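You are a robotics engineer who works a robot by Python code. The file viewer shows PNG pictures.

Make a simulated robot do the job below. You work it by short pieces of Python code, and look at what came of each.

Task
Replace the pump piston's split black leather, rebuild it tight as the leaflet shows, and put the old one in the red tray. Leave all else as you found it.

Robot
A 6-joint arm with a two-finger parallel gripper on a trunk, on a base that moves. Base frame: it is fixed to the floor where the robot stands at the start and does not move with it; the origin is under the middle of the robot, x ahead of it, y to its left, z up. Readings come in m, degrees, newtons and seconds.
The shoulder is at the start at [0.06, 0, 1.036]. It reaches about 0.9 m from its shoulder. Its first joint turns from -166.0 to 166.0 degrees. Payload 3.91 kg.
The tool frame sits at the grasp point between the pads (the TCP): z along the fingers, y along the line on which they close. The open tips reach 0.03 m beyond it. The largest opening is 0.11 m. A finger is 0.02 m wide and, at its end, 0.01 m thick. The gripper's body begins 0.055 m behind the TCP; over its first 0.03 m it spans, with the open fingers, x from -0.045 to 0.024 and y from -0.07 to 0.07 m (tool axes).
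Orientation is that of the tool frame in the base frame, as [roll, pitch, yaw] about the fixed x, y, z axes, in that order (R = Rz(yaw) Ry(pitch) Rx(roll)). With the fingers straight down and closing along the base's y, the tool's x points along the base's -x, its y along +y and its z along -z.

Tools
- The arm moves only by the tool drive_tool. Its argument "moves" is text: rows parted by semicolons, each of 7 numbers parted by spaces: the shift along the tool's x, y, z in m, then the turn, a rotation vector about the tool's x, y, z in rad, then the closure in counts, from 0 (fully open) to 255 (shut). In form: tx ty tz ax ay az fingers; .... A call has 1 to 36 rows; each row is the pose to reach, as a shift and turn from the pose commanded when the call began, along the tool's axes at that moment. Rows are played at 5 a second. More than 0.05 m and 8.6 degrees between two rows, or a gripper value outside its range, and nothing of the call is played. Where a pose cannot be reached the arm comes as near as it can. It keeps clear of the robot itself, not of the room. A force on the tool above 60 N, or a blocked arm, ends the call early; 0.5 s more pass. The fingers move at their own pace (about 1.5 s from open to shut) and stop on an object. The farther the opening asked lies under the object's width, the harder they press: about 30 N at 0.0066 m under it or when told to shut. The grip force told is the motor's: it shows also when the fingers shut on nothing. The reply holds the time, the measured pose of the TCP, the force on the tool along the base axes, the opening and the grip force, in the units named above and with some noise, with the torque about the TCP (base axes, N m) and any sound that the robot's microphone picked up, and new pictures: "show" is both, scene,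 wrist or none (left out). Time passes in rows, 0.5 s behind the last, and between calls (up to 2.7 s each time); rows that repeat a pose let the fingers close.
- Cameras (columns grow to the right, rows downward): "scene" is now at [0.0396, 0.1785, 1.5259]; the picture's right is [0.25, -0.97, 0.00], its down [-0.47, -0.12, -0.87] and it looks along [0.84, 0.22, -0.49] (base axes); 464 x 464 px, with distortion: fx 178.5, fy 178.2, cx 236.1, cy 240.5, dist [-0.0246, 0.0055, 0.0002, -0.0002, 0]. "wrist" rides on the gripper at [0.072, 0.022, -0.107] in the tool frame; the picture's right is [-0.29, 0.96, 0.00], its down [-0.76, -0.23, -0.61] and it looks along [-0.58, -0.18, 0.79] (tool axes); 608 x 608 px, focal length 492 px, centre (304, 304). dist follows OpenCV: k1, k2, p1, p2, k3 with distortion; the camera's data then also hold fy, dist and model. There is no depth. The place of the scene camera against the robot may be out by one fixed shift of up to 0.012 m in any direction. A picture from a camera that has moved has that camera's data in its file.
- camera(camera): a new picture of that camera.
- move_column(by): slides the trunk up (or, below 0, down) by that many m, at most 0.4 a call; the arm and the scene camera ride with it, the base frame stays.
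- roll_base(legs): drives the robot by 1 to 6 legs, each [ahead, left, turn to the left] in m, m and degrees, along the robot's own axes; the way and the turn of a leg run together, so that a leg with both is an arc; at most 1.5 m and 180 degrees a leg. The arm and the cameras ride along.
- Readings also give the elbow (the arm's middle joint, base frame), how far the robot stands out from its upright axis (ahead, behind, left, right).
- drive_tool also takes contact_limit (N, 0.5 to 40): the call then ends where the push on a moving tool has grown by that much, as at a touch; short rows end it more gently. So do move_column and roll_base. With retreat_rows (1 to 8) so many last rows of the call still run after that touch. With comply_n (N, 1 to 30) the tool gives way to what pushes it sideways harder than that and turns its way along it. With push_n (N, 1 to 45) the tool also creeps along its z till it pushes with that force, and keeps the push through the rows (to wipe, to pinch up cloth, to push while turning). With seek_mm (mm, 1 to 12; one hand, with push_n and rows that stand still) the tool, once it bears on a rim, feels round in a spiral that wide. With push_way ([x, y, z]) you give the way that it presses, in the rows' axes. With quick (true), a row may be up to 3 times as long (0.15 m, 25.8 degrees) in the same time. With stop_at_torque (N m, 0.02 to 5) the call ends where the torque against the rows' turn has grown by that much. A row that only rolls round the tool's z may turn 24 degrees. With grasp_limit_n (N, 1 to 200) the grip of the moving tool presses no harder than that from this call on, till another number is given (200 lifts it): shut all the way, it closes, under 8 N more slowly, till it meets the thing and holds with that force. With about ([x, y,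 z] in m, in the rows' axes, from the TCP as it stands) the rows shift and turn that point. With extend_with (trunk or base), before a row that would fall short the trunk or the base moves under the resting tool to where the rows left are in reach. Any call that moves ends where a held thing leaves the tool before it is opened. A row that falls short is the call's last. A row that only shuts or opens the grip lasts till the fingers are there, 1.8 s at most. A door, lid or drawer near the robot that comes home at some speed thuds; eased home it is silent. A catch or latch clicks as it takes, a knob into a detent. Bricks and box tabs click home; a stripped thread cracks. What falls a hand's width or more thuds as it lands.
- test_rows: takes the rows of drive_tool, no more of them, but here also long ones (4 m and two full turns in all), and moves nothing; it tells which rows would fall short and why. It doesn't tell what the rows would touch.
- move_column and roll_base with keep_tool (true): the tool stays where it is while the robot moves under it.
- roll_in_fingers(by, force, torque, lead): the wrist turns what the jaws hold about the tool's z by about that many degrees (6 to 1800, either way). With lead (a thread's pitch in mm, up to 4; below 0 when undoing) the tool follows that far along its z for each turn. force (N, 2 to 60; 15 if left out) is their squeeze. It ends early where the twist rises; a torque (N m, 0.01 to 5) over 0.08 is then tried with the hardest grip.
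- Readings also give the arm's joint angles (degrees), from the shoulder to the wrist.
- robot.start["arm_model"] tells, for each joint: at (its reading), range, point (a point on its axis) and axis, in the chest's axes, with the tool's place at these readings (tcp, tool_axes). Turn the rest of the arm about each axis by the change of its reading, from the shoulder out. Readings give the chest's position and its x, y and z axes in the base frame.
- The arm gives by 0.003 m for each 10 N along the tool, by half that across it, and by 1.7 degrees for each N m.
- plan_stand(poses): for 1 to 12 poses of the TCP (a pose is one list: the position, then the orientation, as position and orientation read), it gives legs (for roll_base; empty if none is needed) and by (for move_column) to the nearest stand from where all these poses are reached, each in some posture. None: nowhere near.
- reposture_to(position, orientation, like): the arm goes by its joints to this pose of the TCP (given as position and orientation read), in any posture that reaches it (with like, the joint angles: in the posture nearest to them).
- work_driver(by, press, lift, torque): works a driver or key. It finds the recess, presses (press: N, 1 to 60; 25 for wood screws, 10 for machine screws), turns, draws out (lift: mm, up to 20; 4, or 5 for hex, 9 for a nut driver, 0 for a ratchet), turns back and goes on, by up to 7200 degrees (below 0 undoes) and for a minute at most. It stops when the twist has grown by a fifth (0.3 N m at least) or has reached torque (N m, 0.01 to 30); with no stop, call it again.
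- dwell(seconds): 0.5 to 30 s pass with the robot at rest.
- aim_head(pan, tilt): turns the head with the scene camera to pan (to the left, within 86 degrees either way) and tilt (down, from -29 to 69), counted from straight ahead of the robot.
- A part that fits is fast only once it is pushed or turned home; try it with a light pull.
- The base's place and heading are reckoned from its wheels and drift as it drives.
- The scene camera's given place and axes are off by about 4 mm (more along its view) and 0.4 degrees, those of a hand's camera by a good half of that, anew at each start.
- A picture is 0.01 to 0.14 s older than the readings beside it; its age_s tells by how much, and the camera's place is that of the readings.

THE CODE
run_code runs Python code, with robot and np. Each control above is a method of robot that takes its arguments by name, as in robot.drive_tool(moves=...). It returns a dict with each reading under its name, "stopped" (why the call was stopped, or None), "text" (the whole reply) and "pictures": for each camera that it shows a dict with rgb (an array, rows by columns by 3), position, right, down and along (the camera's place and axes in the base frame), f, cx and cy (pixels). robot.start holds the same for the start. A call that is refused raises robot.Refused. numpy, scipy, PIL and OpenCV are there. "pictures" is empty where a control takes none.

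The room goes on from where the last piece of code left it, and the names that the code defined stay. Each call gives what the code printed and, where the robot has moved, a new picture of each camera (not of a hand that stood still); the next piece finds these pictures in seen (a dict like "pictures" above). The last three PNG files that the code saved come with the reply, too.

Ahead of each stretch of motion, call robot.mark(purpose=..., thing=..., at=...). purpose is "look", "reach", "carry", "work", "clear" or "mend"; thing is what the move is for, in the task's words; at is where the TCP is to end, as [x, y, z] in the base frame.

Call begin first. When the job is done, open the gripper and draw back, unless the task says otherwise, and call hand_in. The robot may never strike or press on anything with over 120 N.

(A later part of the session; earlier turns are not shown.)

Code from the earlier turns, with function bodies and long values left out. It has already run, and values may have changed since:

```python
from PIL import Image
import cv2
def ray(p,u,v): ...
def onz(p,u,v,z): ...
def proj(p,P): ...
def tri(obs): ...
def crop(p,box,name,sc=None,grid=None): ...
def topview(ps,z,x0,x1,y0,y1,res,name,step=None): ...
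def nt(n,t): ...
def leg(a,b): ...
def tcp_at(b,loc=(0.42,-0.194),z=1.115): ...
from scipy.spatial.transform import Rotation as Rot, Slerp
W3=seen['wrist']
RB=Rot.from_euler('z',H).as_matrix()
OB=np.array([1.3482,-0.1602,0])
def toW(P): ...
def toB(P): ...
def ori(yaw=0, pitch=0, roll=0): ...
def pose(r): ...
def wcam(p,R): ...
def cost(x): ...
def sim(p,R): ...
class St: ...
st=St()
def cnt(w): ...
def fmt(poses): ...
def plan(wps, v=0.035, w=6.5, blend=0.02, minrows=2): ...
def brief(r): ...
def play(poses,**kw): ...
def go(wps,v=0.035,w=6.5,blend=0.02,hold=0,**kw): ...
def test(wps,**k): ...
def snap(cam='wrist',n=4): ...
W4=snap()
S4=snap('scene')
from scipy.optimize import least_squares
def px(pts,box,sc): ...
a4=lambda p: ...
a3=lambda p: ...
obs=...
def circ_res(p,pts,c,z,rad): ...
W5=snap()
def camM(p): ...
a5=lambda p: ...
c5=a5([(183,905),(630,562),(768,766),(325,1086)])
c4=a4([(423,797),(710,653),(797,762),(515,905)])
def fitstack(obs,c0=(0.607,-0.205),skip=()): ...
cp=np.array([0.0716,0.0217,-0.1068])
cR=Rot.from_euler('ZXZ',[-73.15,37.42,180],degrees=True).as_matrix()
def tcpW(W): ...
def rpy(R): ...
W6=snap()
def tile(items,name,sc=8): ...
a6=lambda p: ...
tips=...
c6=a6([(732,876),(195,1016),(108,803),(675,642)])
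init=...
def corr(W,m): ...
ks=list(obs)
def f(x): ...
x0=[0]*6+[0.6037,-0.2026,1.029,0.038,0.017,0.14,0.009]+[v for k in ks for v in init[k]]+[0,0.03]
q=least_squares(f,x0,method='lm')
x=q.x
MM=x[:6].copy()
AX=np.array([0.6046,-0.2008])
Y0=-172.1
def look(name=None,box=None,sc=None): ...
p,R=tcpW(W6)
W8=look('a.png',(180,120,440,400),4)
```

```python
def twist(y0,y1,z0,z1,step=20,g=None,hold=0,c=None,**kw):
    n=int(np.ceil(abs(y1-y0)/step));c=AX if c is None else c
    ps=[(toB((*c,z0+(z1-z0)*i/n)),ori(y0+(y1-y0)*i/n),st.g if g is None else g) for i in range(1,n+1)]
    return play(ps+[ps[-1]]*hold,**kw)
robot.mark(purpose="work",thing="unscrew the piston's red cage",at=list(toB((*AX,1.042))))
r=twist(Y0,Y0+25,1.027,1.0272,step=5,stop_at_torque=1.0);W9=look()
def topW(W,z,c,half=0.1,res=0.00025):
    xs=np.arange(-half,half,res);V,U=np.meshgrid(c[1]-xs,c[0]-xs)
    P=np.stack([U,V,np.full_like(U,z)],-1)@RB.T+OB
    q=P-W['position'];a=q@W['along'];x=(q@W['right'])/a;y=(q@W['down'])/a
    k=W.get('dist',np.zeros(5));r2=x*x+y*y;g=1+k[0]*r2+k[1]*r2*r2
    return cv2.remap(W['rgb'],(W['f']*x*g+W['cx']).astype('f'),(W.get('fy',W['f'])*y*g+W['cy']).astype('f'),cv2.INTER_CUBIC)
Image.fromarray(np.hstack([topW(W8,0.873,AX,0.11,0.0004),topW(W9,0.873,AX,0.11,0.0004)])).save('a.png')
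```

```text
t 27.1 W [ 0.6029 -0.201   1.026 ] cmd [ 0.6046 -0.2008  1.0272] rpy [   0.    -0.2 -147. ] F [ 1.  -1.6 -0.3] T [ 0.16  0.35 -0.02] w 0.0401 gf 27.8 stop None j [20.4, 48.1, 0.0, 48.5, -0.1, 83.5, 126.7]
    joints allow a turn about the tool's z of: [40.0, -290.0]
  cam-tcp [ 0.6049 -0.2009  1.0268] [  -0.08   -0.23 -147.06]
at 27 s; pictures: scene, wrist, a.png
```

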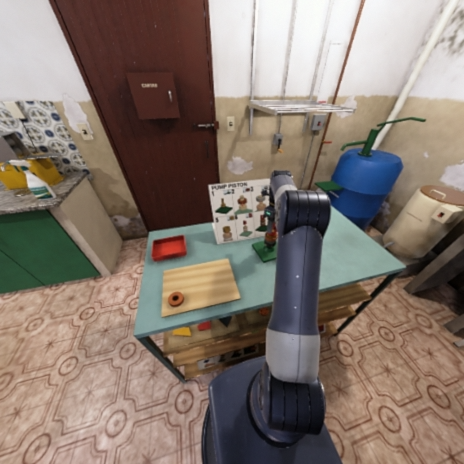

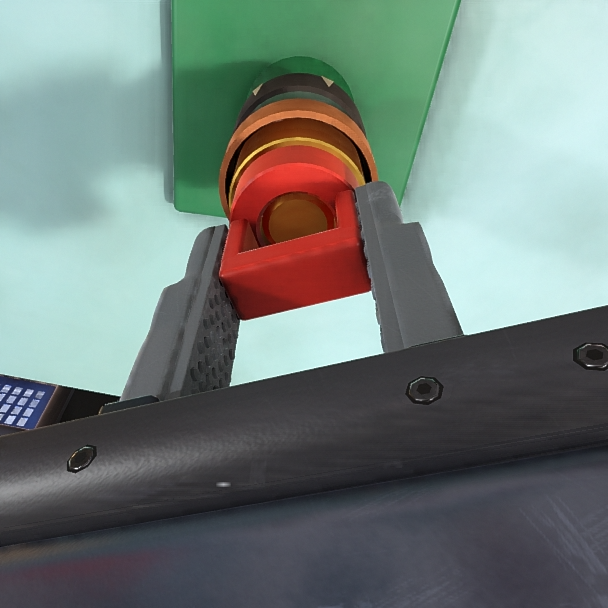

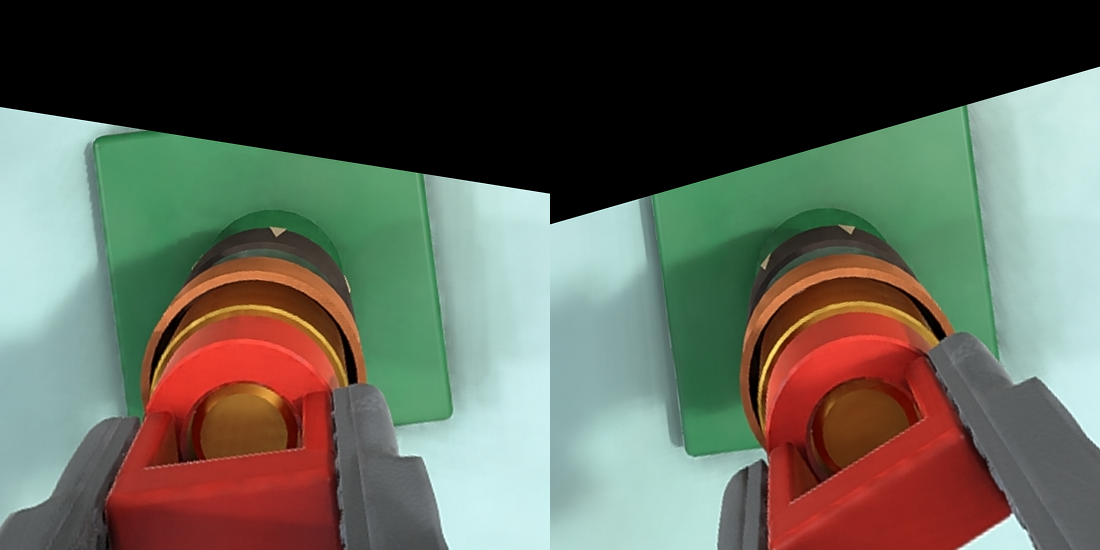

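```python
r=twist(Y0+25,Y0+180,1.0272,1.029,step=20,hold=2);W10=look('a.png',(180,60,440,340),4)
```

```text
t 29.1 W [ 0.6043 -0.1993  1.0276] cmd [ 0.6046 -0.2008  1.029 ] rpy [-0.  -0.1  8.1] F [-0.2 -2.1  0. ] T [0.31 0.34 0.  ] w 0.0401 gf 27.7 stop None j [20.4, 48.0, 0.0, 48.5, 0.1, 83.3, -28.5]
    mean force: [0.89, 0.27, -1.73]
    joints allow a turn about the tool's z of: [200.0, -140.0]
  cam-tcp [ 0.6051 -0.2004  1.0286] [-0.02 -0.1   8.04]
at 29 s; pictures: scene, wrist, a.png
```

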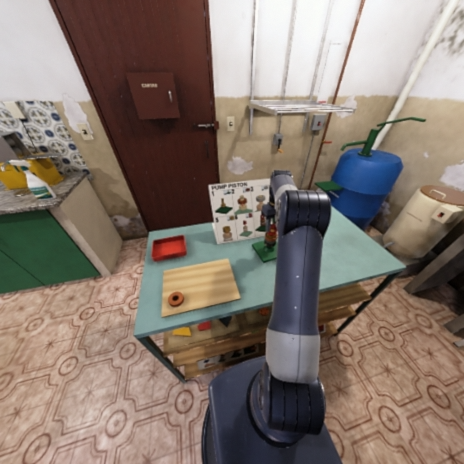

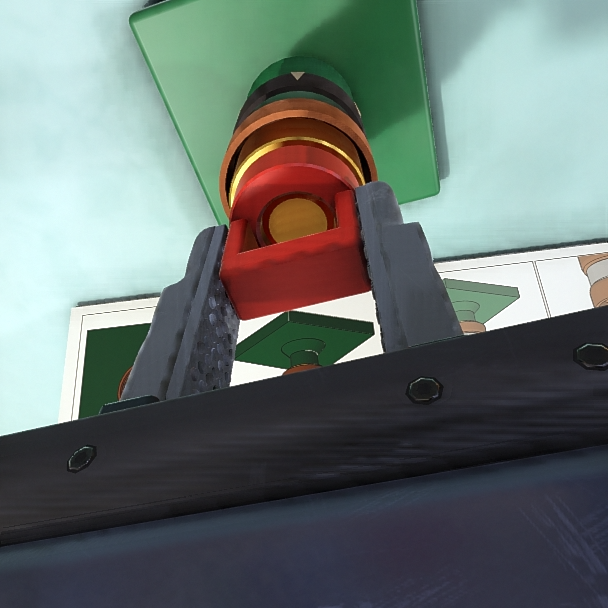

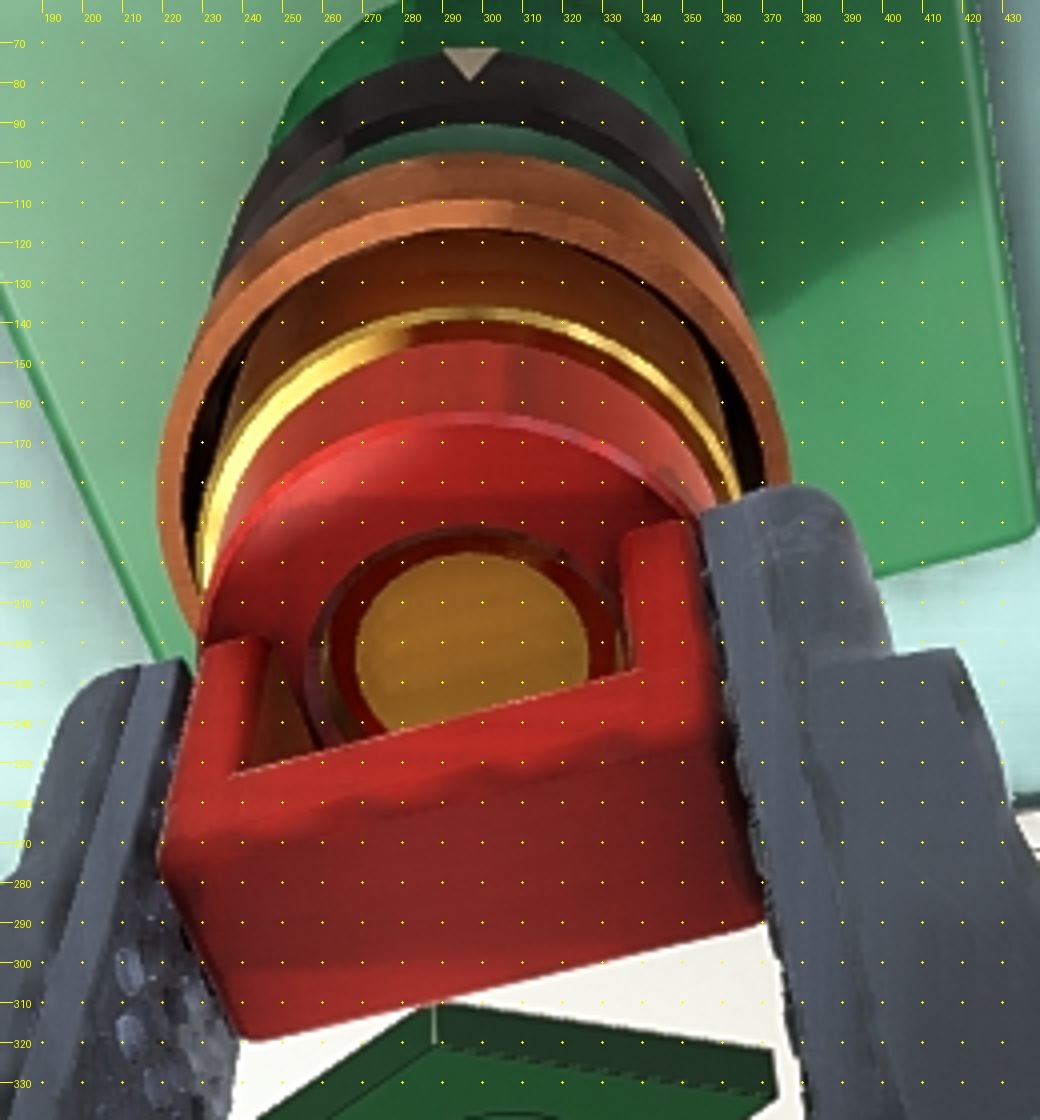

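```python
PIT=0.003;turned=180
zc=lambda a:1.027+PIT*a/360
r=twist(Y0+180,Y0+318,1.029,zc(318)+0.0015,step=20,hold=2);turned=318;W11=look()
```

```text
t 31.0 W [ 0.6036 -0.1999  1.0283] cmd [ 0.6046 -0.2008  1.0312] rpy [  0.2  -0.1 146.3] F [-2.4 -0.4 -7. ] T [-0.12 -0.18 -0.05] w 0.0401 gf 27.5 stop None j [20.4, 48.0, 0.0, 48.3, 0.0, 83.8, -166.6]
    mean force: [1.83, -0.22, -6.45]
    joints allow a turn about the tool's z of: [330.0, 0.0]
  cam-tcp [ 0.6049 -0.1997  1.0273] [  0.09  -0.09 146.17]
at 31 s; pictures: scene, wrist
```

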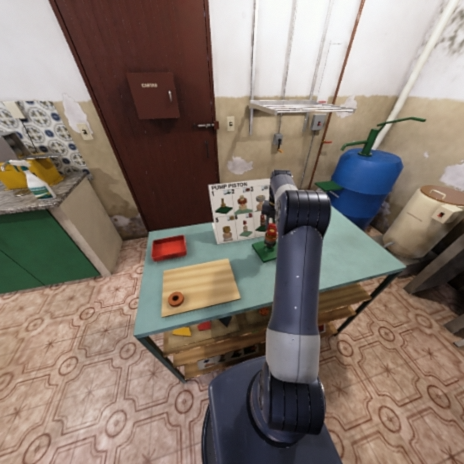

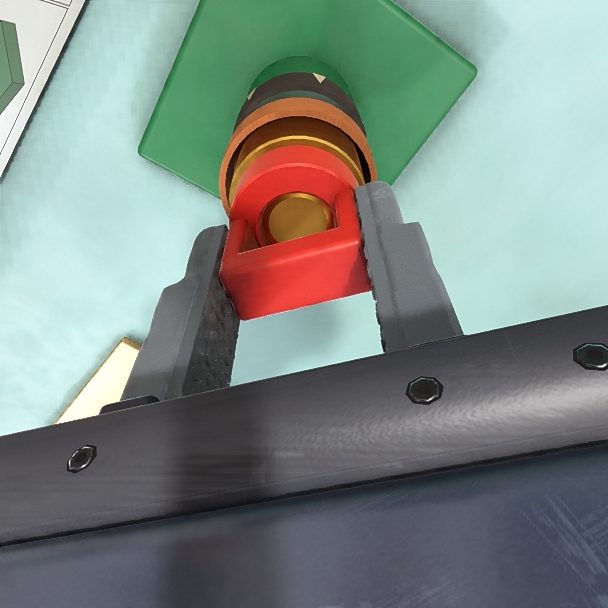

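```python
PIT=0.0025
YE=Y0+318;GO=cnt(0.052);GC=cnt(0.030)
def P_(z,y,g,c=None): return (toB((*(AX if c is None else c),z)),ori(y),g)
def undo_stroke():
    global turned
    z0=toW(st.p)[2];za=zc(turned);zb=zc(turned+180)+0.0018
    ps=[P_(z0,YE,GO)]+[P_(z0+(za-z0)*i/8,YE-22.5*i,GO) for i in range(1,9)]+[P_(za,YE-180,GC)]
    ps+=[P_(za+(zb-za)*i/8,YE-180+22.5*i,GC) for i in range(1,9)]
    r=play(ps+[ps[-1]]*2);turned+=180;return r
for i in range(2):
    r=undo_stroke();print(turned,r['mean force'])
    if r['stopped'] or r['mean force'][2]>-3.5 or abs(r['width']-0.04)>0.002: break
W12=look('a.png',(180,60,440,340),4)
```

```text
t 36.6 W [ 0.603  -0.1998  1.0293] cmd [ 0.6046 -0.2008  1.0323] rpy [  0.1   0.2 145.9] F [-2.8  0.2 -6.1] T [-0.02 -0.04  0.01] w 0.0401 gf 29.9 stop None j [20.4, 47.7, 0.0, 48.7, -0.1, 83.4, -166.2]
    mean force: [1.6, -0.79, -4.79]
    joints allow a turn about the tool's z of: [330.0, 0.0]
498 [1.6, -0.79, -4.79]
t 42.2 W [ 0.6039 -0.1993  1.0316] cmd [ 0.6046 -0.2008  1.0335] rpy [ -0.2   0.1 145.8] F [-2.2 -0.  -3.9] T [-0.01 -0.04  0.01] w 0.0401 gf 30.3 stop None j [20.5, 47.7, 0.0, 48.5, 0.2, 83.6, -166.3]
    mean force: [2.79, -1.06, -3.91]
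    joints allow a turn about the tool's z of: [330.0, 0.0]
678 [2.79, -1.06, -3.91]
  cam-tcp [ 0.6049 -0.2019  1.03  ] [ -0.19   0.14 145.79]
at 42 s; pictures: scene, wrist, a.png
```

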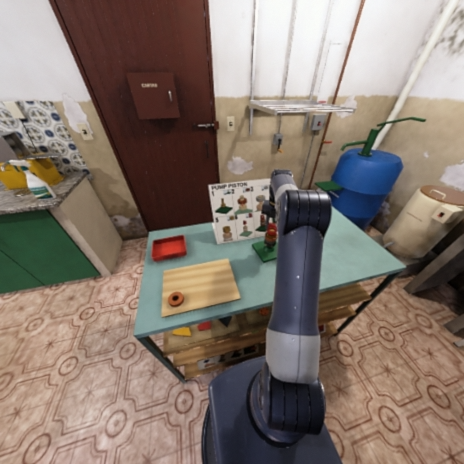

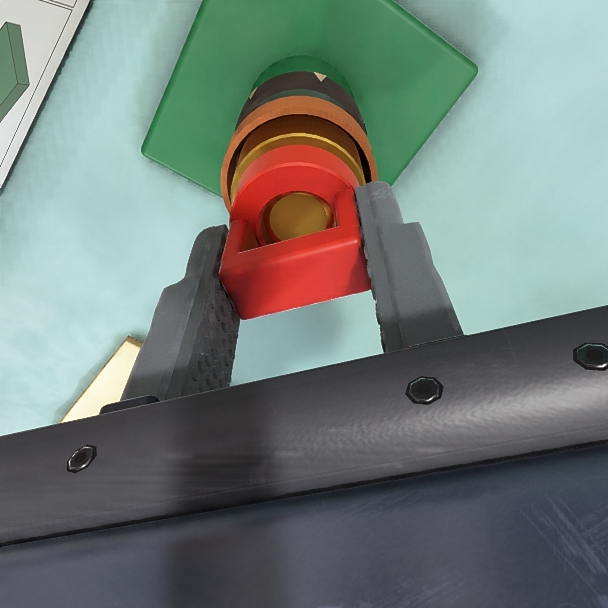

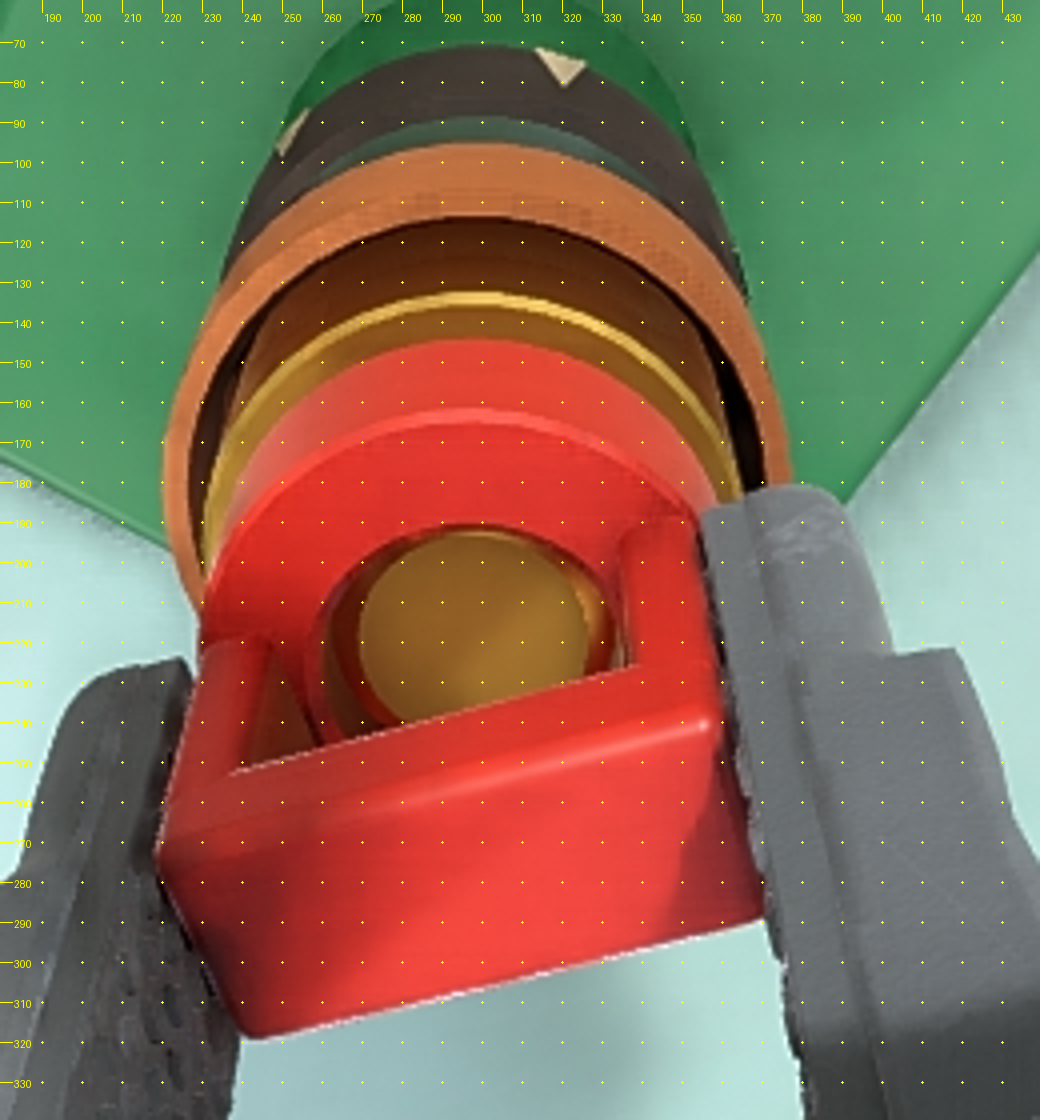

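```python
def undo_stroke():
    global turned
    z0=toW(st.p)[2];za=zc(turned);zb=zc(turned+180)+0.0025
    ps=[P_(z0,YE,GO)]+[P_(z0+(za-z0)*i/8,YE-22.5*i,GO) for i in range(1,9)]+[P_(za,YE-180,GC)]
    ps+=[P_(za+(zb-za)*i/8,YE-180+22.5*i,GC) for i in range(1,9)]
    r=play(ps+[ps[-1]]*2);turned+=180;return r
for i in range(2):
    r=undo_stroke();print(turned,r['mean force'])
    if r['stopped'] or r['mean force'][2]>-3.8 or abs(r['width']-0.04)>0.002: break
W13=look('a.png',(180,60,440,340),4)
```

```text
t 47.6 W [ 0.6036 -0.2     1.0314] cmd [ 0.6046 -0.2008  1.0355] rpy [ -0.1   0.1 146. ] F [ 2.2 -1.2 -9.4] T [-0.04 -0.03 -0.02] w 0.0401 gf 30.0 stop None j [20.5, 47.6, 0.0, 48.4, 0.1, 83.8, -166.6]
    mean force: [-1.5, 1.74, -9.2]
    joints allow a turn about the tool's z of: [330.0, 0.0]
858 [-1.5, 1.74, -9.2]
t 53.6 W [ 0.6034 -0.2005  1.0331] cmd [ 0.6046 -0.2008  1.0367] rpy [ -0.2  -0.2 146. ] F [-1.8  0.7 -7. ] T [-0.02 -0.08  0.01] w 0.0401 gf 30.0 stop None j [20.5, 47.8, 0.0, 47.8, 0.2, 84.4, -166.5]
    mean force: [1.54, -1.01, -6.04]
    joints allow a turn about the tool's z of: [330.0, 0.0]
1038 [1.54, -1.01, -6.04]
  cam-tcp [ 0.6066 -0.2008  1.0336] [ -0.11  -0.09 146.  ]
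at 54 s; pictures: scene, wrist, a.png
```

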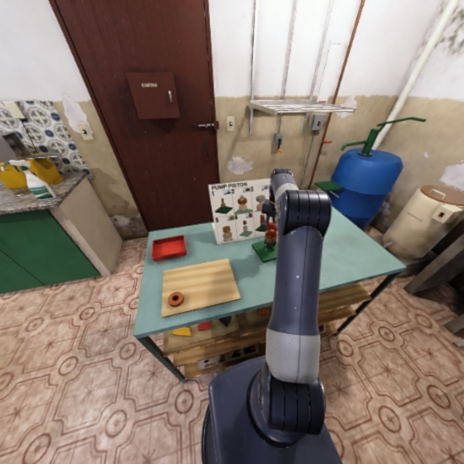

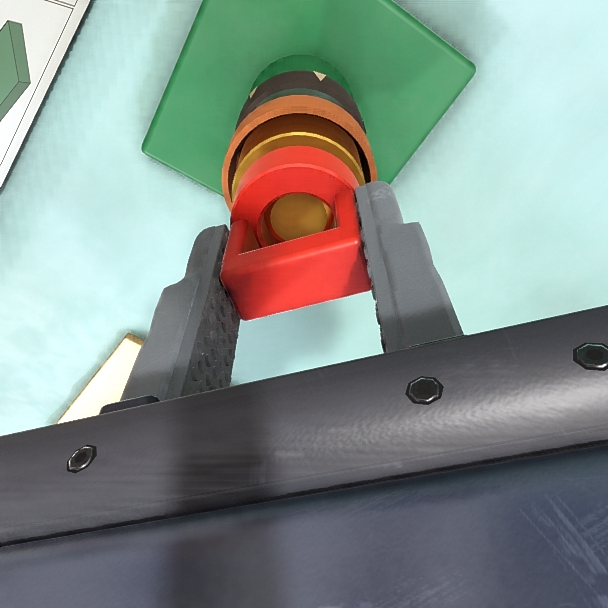

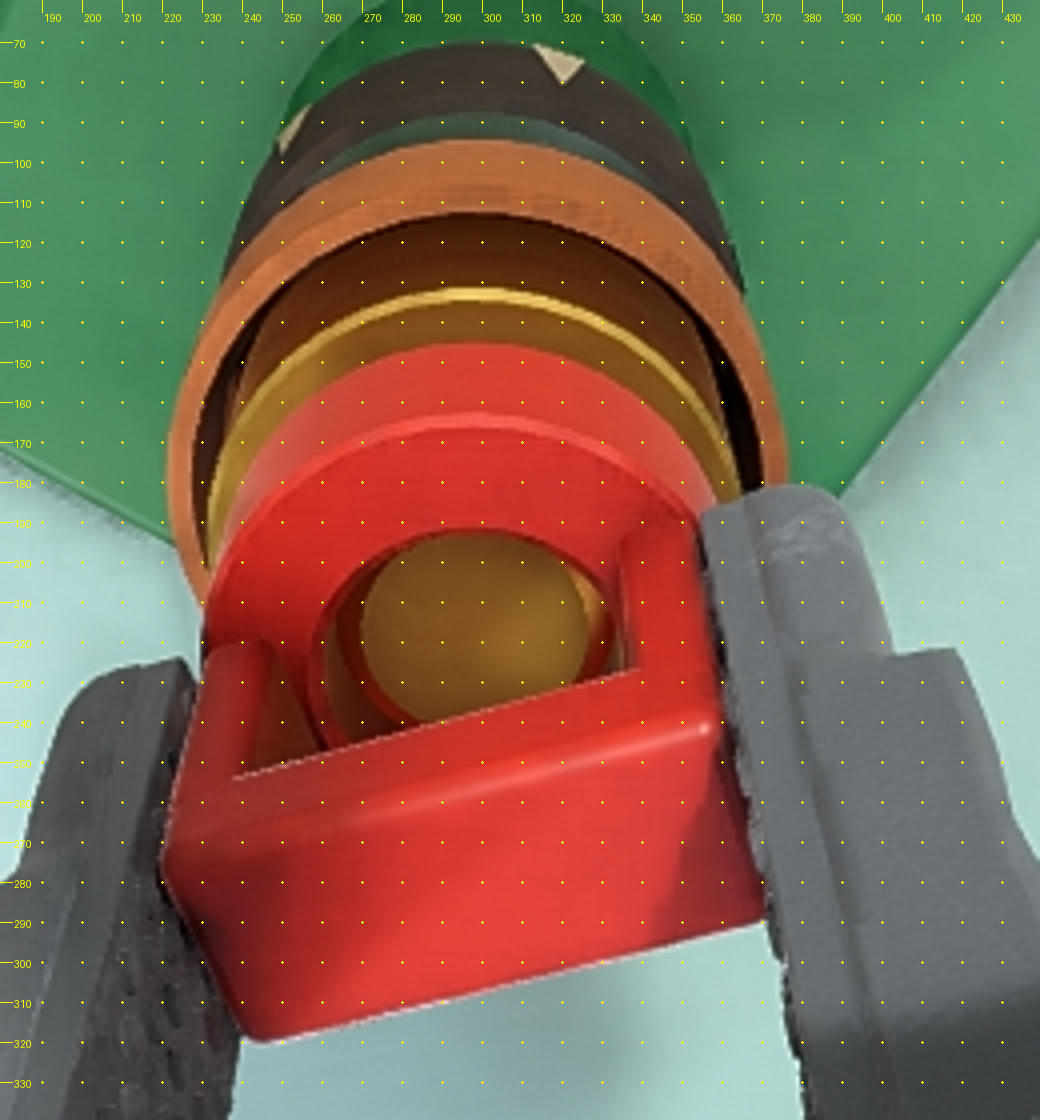

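```python
for i in range(4):
    r=undo_stroke();print(turned,r['mean force'])
    if r['stopped'] or r['mean force'][2]>-3.5 or abs(r['width']-0.04)>0.002: break
W14=look('a.png',(180,60,440,340),4)
S5=snap('scene')
```

```text
t 59.0 W [ 0.604  -0.1997  1.0345] cmd [ 0.6046 -0.2008  1.038 ] rpy [ -0.2  -0.1 146.1] F [-1.9 -0.5 -9. ] T [ 0.02 -0.08  0.  ] w 0.0401 gf 29.9 stop None j [20.5, 47.6, 0.0, 48.0, 0.2, 84.3, -166.6]
    mean force: [2.2, -0.94, -8.52]
    joints allow a turn about the tool's z of: [330.0, 0.0]
1218 [2.2, -0.94, -8.52]
t 64.8 W [ 0.6047 -0.1999  1.0359] cmd [ 0.6046 -0.2008  1.0392] rpy [  0.    0.  145.9] F [-1.6 -0.4 -6.4] T [-0.01  0.02 -0.02] w 0.0401 gf 29.2 stop None j [20.4, 47.7, 0.0, 47.6, 0.0, 84.6, -166.4]
    mean force: [1.63, -0.51, -7.82]
    joints allow a turn about the tool's z of: [330.0, 0.0]
1398 [1.63, -0.51, -7.82]
t 70.7 W [ 0.6037 -0.2006  1.0389] cmd [ 0.6046 -0.2008  1.0405] rpy [  0.1  -0.1 146.2] F [ 0.9 -0.1 -2.9] T [-0.01  0.    0.02] w 0.0401 gf 29.9 stop None j [20.4, 47.6, 0.0, 47.2, -0.2, 85.2, -166.5]
    mean force: [-0.4, 0.28, -1.86]
    joints allow a turn about the tool's z of: [330.0, 0.0]
1578 [-0.4, 0.28, -1.86]
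  cam-tcp [ 0.6058 -0.2011  1.0384] [  0.18   0.02 146.16]
at 71 s; pictures: scene, wrist, a.png
```

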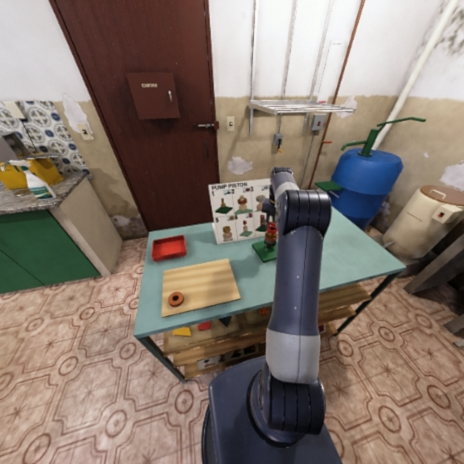

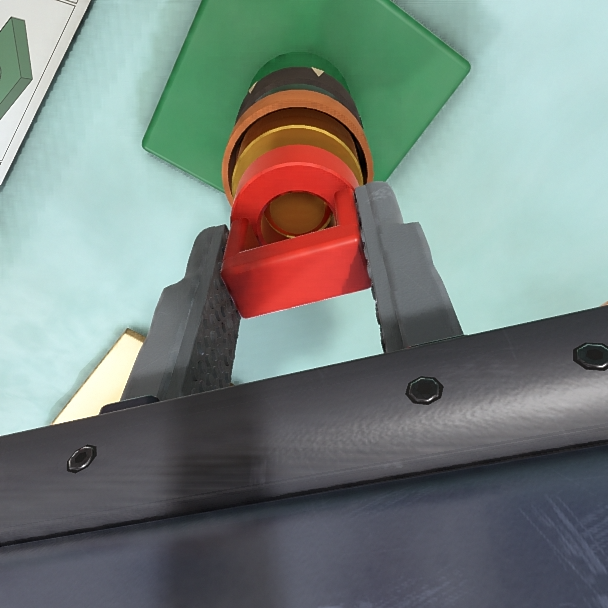

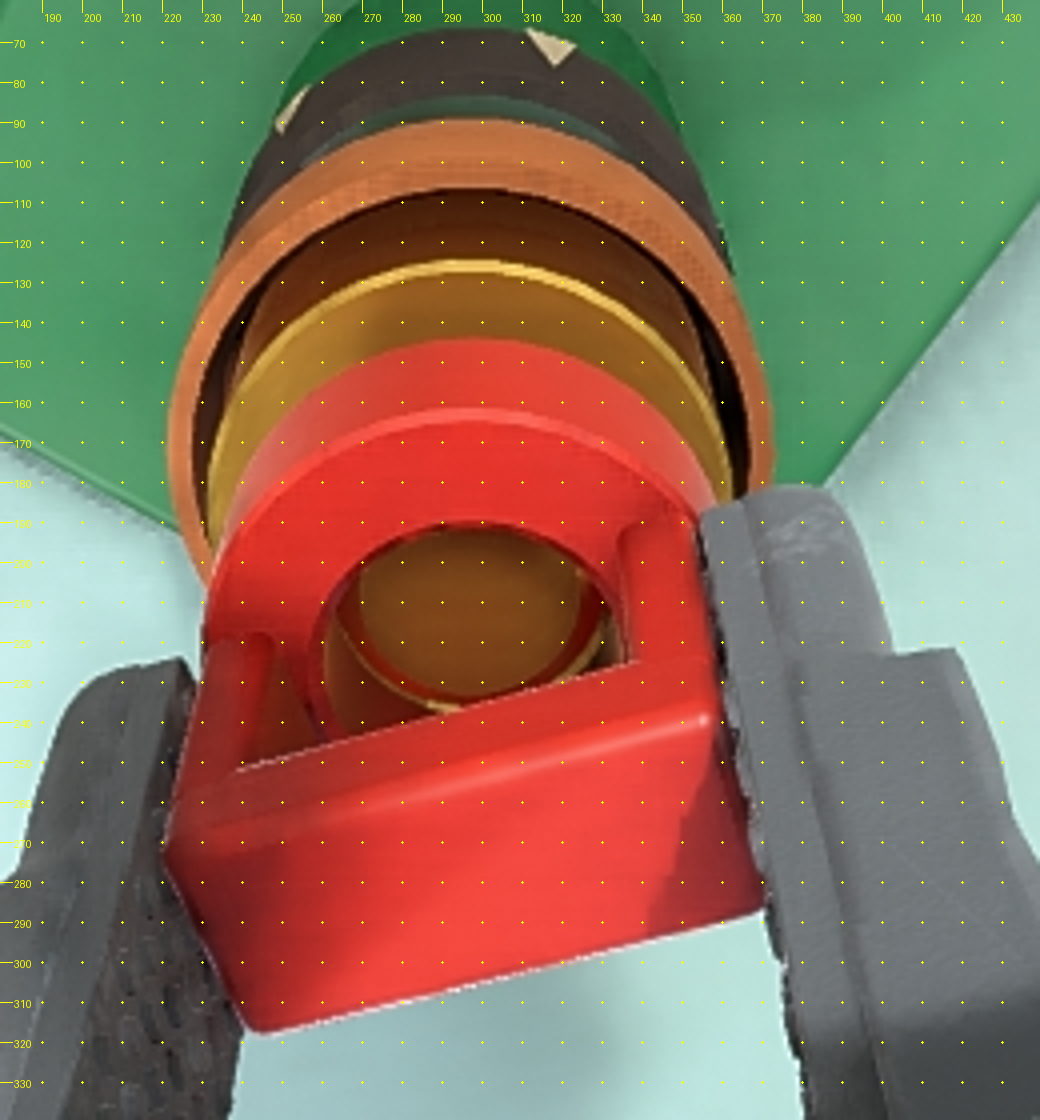

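```python
for z in (0.86,0.868):
    print(z,[toW(onz(S4,*uv,z))[:2] for uv in [(162.3,270.5),(227.5,258),(239.7,297.5),(160.5,316.5)]])
X,e=tri([(S4,239.7,297.5),(W14,128,327)]);print(toW(X),e)
X,e=tri([(S4,239.7,297.5),(W11,126,337)]);print(toW(X),e)
print('leather',toW(onz(S4,174.6,297.7,0.884)))
print('tray',[toW(onz(S4,*uv,0.895))[:2] for uv in [(151.5,239),(184,234),(186,253.5),(150,259)]])
# leaflet foot corner seen in two wrist pictures
X,e=tri([(corr(W5,MM),192,276),(W10,72,307),(corr(W4,MM),80,133)]);print(toW(X),e)
Image.fromarray(topW(S4,0.866,(0.6,0.1),0.45,0.001)).save('a.png')
```

```text
0.86 [array([0.6074, 0.3242]), array([0.6058, 0.02  ]), array([0.3864, 0.0207]), array([0.3863, 0.3233])]
0.868 [array([0.6002, 0.3218]), array([0.5986, 0.0214]), array([0.3819, 0.0221]), array([0.3819, 0.3209])]
[0.5262 0.0392 0.7514] [0.0815, 0.0815]
[0.5234 0.0394 0.7566] [0.0813, 0.0813]
leather [0.4362 0.2665 0.884 ]
tray [array([0.8044, 0.3758]), array([0.8017, 0.2109]), array([0.6528, 0.2088]), array([0.6599, 0.3711])]
[ 0.7071 -0.3721  0.8706] [0.0005, 0.0013, 0.0012]
at 71 s; pictures: a.png
```

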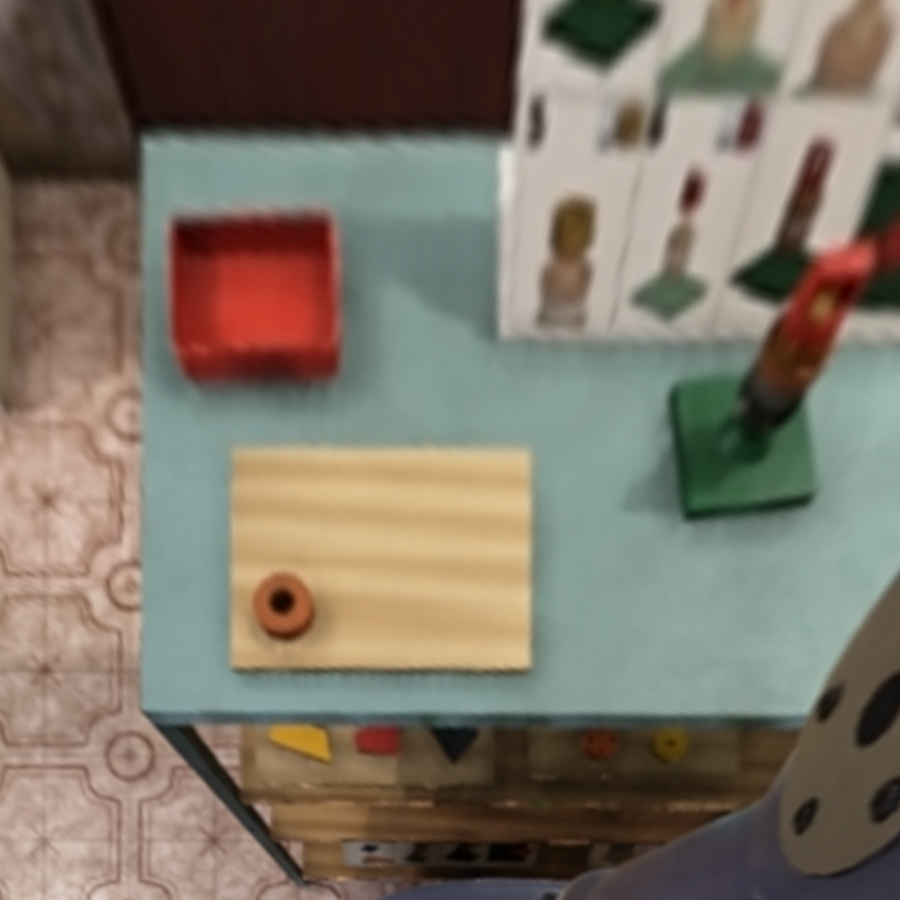

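```python
X,e=tri([(S4,227.5,258),(W14,128,327),(W11,126,337)]);print(toW(X),e)
SP=dict(cage=(0.555,0.18),brass=(0.44,0.165),tan=(0.44,0.068),grey=(0.555,0.075))
robot.mark(purpose="carry",thing="the red cage, to the board",at=list(toB((*SP['cage'],0.914))))
r=go([((*AX,1.06),None,None)],v=0.012)
assert r['ft_force'][2]>-4
W15=look()
r=go([((*AX,1.075),ori(140),None),((0.56,0.12,1.04),ori(15),None),((*SP['cage'],0.98),ori(0),None),((*SP['cage'],0.932),ori(0),None)],v=0.04,w=14,blend=0.03,quick=True)
W16=look()
```

```text
[0.6034 0.0156 0.8548] [0.0067, 0.0033, 0.0039]
t 71.8 W [ 0.6051 -0.1986  1.0586] cmd [ 0.6046 -0.2008  1.06  ] rpy [  0.2  -0.1 146.1] F [-0.4 -0.5 -2.6] T [ 0.    0.   -0.01] w 0.0401 gf 29.9 stop None j [20.3, 47.2, 0.0, 44.4, -0.2, 88.5, -166.4]
    joints allow a turn about the tool's z of: [330.0, 0.0]
  cam-tcp [ 0.6065 -0.2     1.0598] [  0.29  -0.21 146.11]
t 75.2 W [0.5543 0.181  0.9299] cmd [0.555 0.18  0.932] rpy [0.1 0.1 0.1] F [ 0.   0.  -2.8] T [-0.01  0.05  0.  ] w 0.0401 gf 30.1 stop None j [-19.8, 45.4, 0.0, 71.0, 0.2, 63.6, 19.6]
    joints allow a turn about the tool's z of: [150.0, -190.0]
  cam-tcp [0.5559 0.1817 0.9303] [0.16 0.08 0.06]
at 75 s; pictures: scene, wrist
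```

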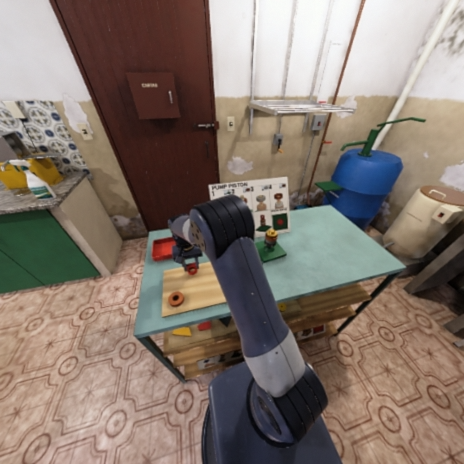

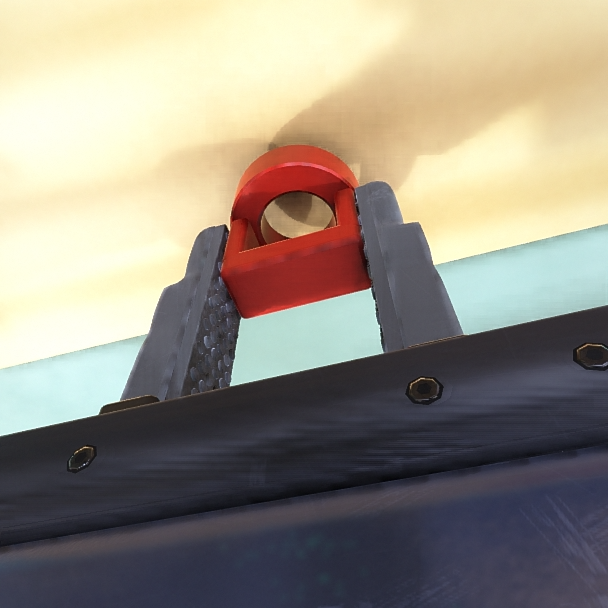

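```python
def touch(z,lim=3,step=0.003,**kw):
    p=toW(st.p);R=st.R.copy();n=max(1,int(np.ceil(abs(p[2]-z)/step)))
    ps=[(toB((p[0],p[1],p[2]+(z-p[2])*i/n)),R,st.g) for i in range(1,n+1)]
    r=play(ps,contact_limit=lim,**kw)
    if r['stopped']:
        st.p=toB((p[0],p[1],r['position'][2]+0.0008-0.0003*r['ft_force'][2]));st.R=R
    return r
r=touch(0.900,lim=3,step=0.003);W17=look()
```

```text
t 77.0 W [0.5525 0.1819 0.9173] cmd [0.5525 0.1819 0.9173] rpy [0.1 0.1 0.2] F [-0.2 -0.1 -2.1] T [-0.01  0.02  0.01] w 0.0401 gf 30.1 stop stopped in row 7: the force on the tool changed by as much as was asked; the commanded pose now lies on the row's line, as far along as the tool got j [-19.7, 46.5, 0.0, 71.7, 0.2, 61.8, 19.5]
    joints allow a turn about the tool's z of: [150.0, -190.0]
    stopped in row 7: the force on the tool changed by as much as was asked; the commanded pose now lies on the row's line, as far along as the tool got
  cam-tcp [0.553  0.1803 0.9174] [0.02 0.08 0.15]
at 77 s; pictures: scene, wrist
```

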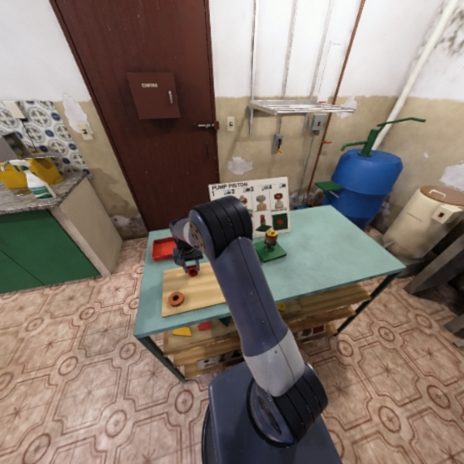

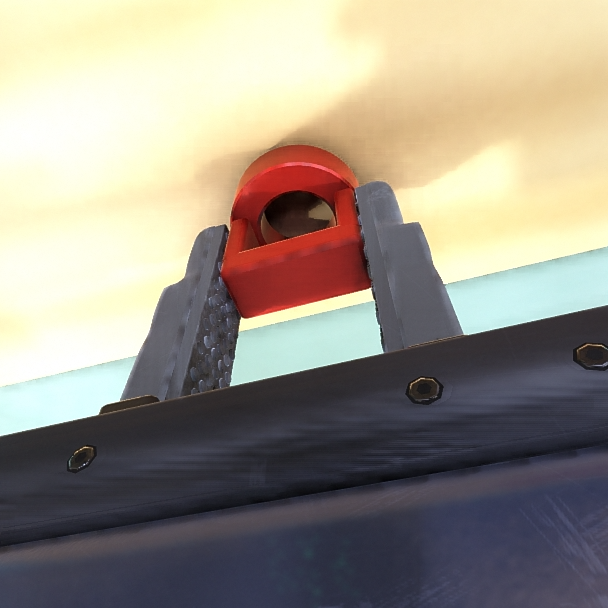

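```python
print(toW(st.p))
def grip(w): return play([(st.p,st.R,cnt(w))])
def release(w,dz=0.001):
    p=st.p-[0,0,dz];return play([(p,st.R,st.g),(p,st.R,cnt(w))])
ZS={}
r=release(0.058);ZS['cage']=toW(st.p)[2]
robot.mark(purpose="reach",thing="the piston's brass follower",at=list(toB((*AX,0.999))))
r=go([((*SP['cage'],0.99),None,cnt(0.058)),((0.59,-0.09,1.065),ori(0),cnt(0.068)),((*AX,1.06),ori(0),None),((*AX,1.025),ori(0),None)],v=0.04,blend=0.025)
W18=look('a.png',(180,40,420,280),4)
```

```text
[0.555  0.18   0.9187]
t 77.7 W [0.5549 0.1799 0.9165] cmd [0.555  0.18   0.9177] rpy [0.1 0.2 0.2] F [-0.2 -0.5 -0.5] T [-0.01  0.   -0.01] w 0.0575 gf 0.0 stop None j [-19.7, 46.7, 0.0, 71.5, 0.1, 61.9, 19.5]
    joints allow a turn about the tool's z of: [150.0, -190.0]
t 81.2 W [ 0.604  -0.1999  1.0241] cmd [ 0.6046 -0.2008  1.025 ] rpy [-0.   0.3  0.1] F [-0.2  0.6  0.2] T [-0.01 -0.02  0.04] w 0.0667 gf 0.1 stop None j [20.4, 48.4, 0.0, 48.6, -0.1, 83.2, -20.6]
    joints allow a turn about the tool's z of: [190.0, -150.0]
  cam-tcp [ 0.6054 -0.2018  1.0226] [-0.12  0.33  0.22]
at 81 s; pictures: scene, wrist, a.png
```

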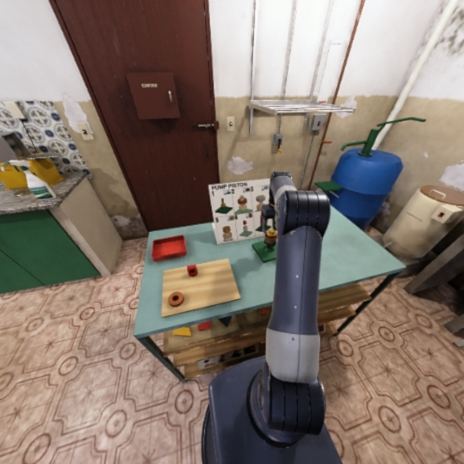

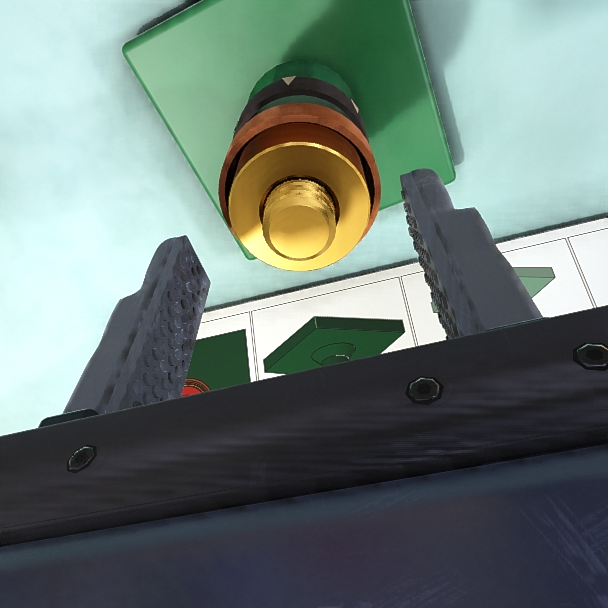

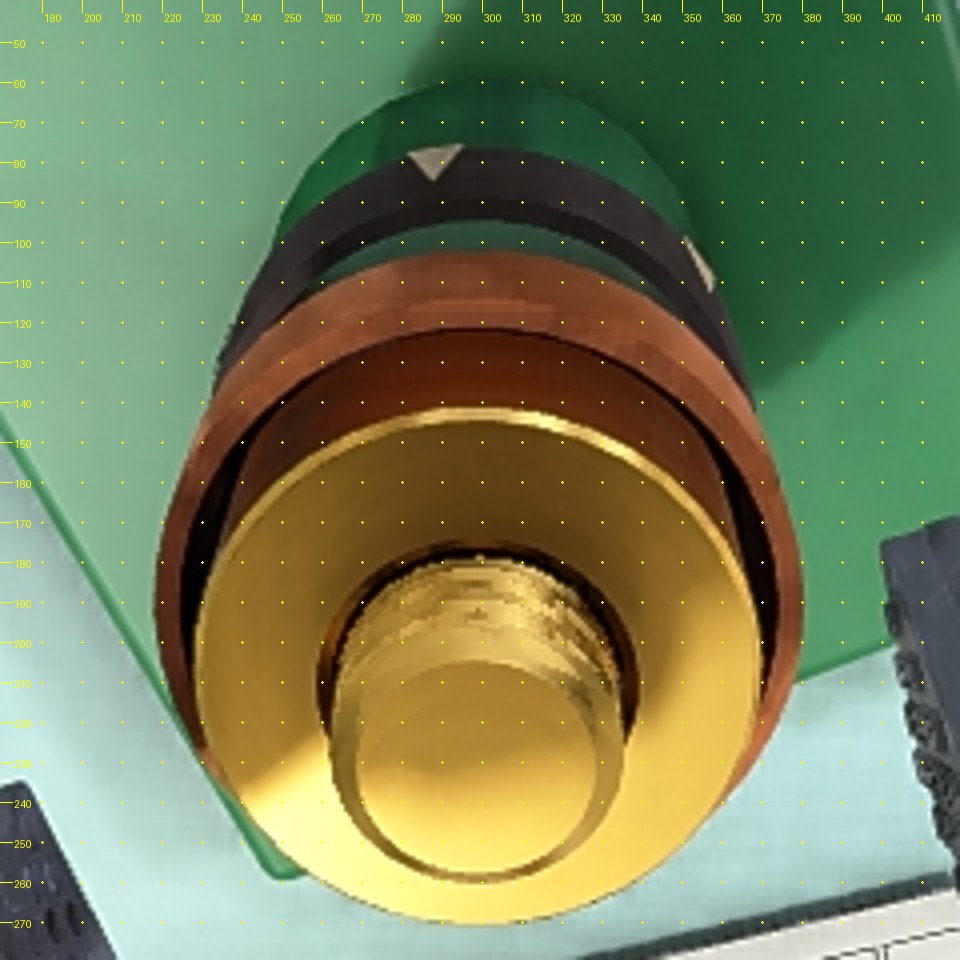

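```python
def cmdcam(W):
    M=st.R@Rot.from_rotvec(MM[3:]).as_matrix()@cR
    o=dict(W);o.update(position=st.p+st.R@(cp+MM[:3]),right=M[:,0],down=M[:,1],along=M[:,2],cx=303.5,cy=303.5);return o
def fitz(W,pts,z):
    P=np.array([toW(onz(W,u,v,z))[:2] for u,v in pts]);q=least_squares(lambda x:np.linalg.norm(P-x[:2],axis=1)-x[2],[*P.mean(0),0.02],method='lm');return q.x,round(float(np.std(q.fun)),5)
def fitc(W,pts,c,z0,r0):
    q=least_squares(lambda x:circ_res(W,pts,c,*x),[z0,r0],method='lm');return q.x,round(float(np.std(q.fun)),2)
a=lambda p:px(p,(180,40),4);Wc18=cmdcam(W18)
br=a([(194,665),(222,555),(310,458),(480,406),(650,462),(740,565),(766,675),(735,785),(640,885),(480,925),(320,882),(222,775)])
ti=a([(180,610),(200,510),(270,405),(370,345),(480,328),(600,350),(700,420),(760,520),(779,610)])
rd=a([(356,765),(390,692),(477,659),(562,692),(597,765),(565,840),(477,874),(392,842)])
for n_,p,z in(('brass',br,0.9785),('tan',ti,0.9675),('rod',rd,0.992)): print(n_,fitz(Wc18,p,z),fitc(Wc18,p,AX,z,0.02))
print('rodouter',fitz(Wc18,a([(329,740),(625,745),(477,885),(360,830),(595,832)]),0.990),'hole',fitz(Wc18,a([(316,680),(360,585),(480,541),(600,590),(641,685)]),0.979))
```

```text
brass (array([ 0.6065, -0.2011,  0.0243]), 0.00012) (array([0.9822, 0.0237]), 0.22)
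tan (array([ 0.6061, -0.2012,  0.0268]), 0.00011) (array([0.9707, 0.0262]), 0.14)
rod (array([ 0.6068, -0.2015,  0.0097]), 3e-05) (array([0.9961, 0.0094]), 0.04)
rodouter (array([ 0.6068, -0.2014,  0.012 ]), 8e-05) hole (array([ 0.6067, -0.2014,  0.0139]), 4e-05)
at 81 s; pictures: none, as the robot has not moved
```

```python
st.p=st.p+RB@np.array([-0.0005,0,-0.0015])
r=go([((*AX,0.9995),ori(0),cnt(0.064))],v=0.015)
r=grip(0.038);W19=look('a.png',(170,70,450,330),4)
```

```text
t 82.2 W [ 0.6046 -0.1999  0.9999] cmd [ 0.6046 -0.2008  0.9995] rpy [-0.1  0.3  0.1] F [-0.5  0.4  0. ] T [ 0.   -0.01  0.01] w 0.0638 gf 0.1 stop None j [20.3, 49.5, 0.0, 50.9, -0.1, 79.9, -20.5]
    joints allow a turn about the tool's z of: [190.0, -150.0]
t 83.0 W [ 0.6042 -0.2004  0.998 ] cmd [ 0.6046 -0.2008  0.9995] rpy [-0.3 -0.1  0.1] F [-0.1 -0.5  1. ] T [ 0.01 -0.02 -0.01] w 0.0472 gf 29.1 stop None j [20.3, 49.2, 0.0, 51.5, -0.2, 79.1, -20.5]
    mean force: [0.54, -0.04, -0.06]
    joints allow a turn about the tool's z of: [190.0, -150.0]
  cam-tcp [ 0.6051 -0.2     0.9982] [-0.15 -0.08  0.18]
at 83 s; pictures: scene, wrist, a.png
```

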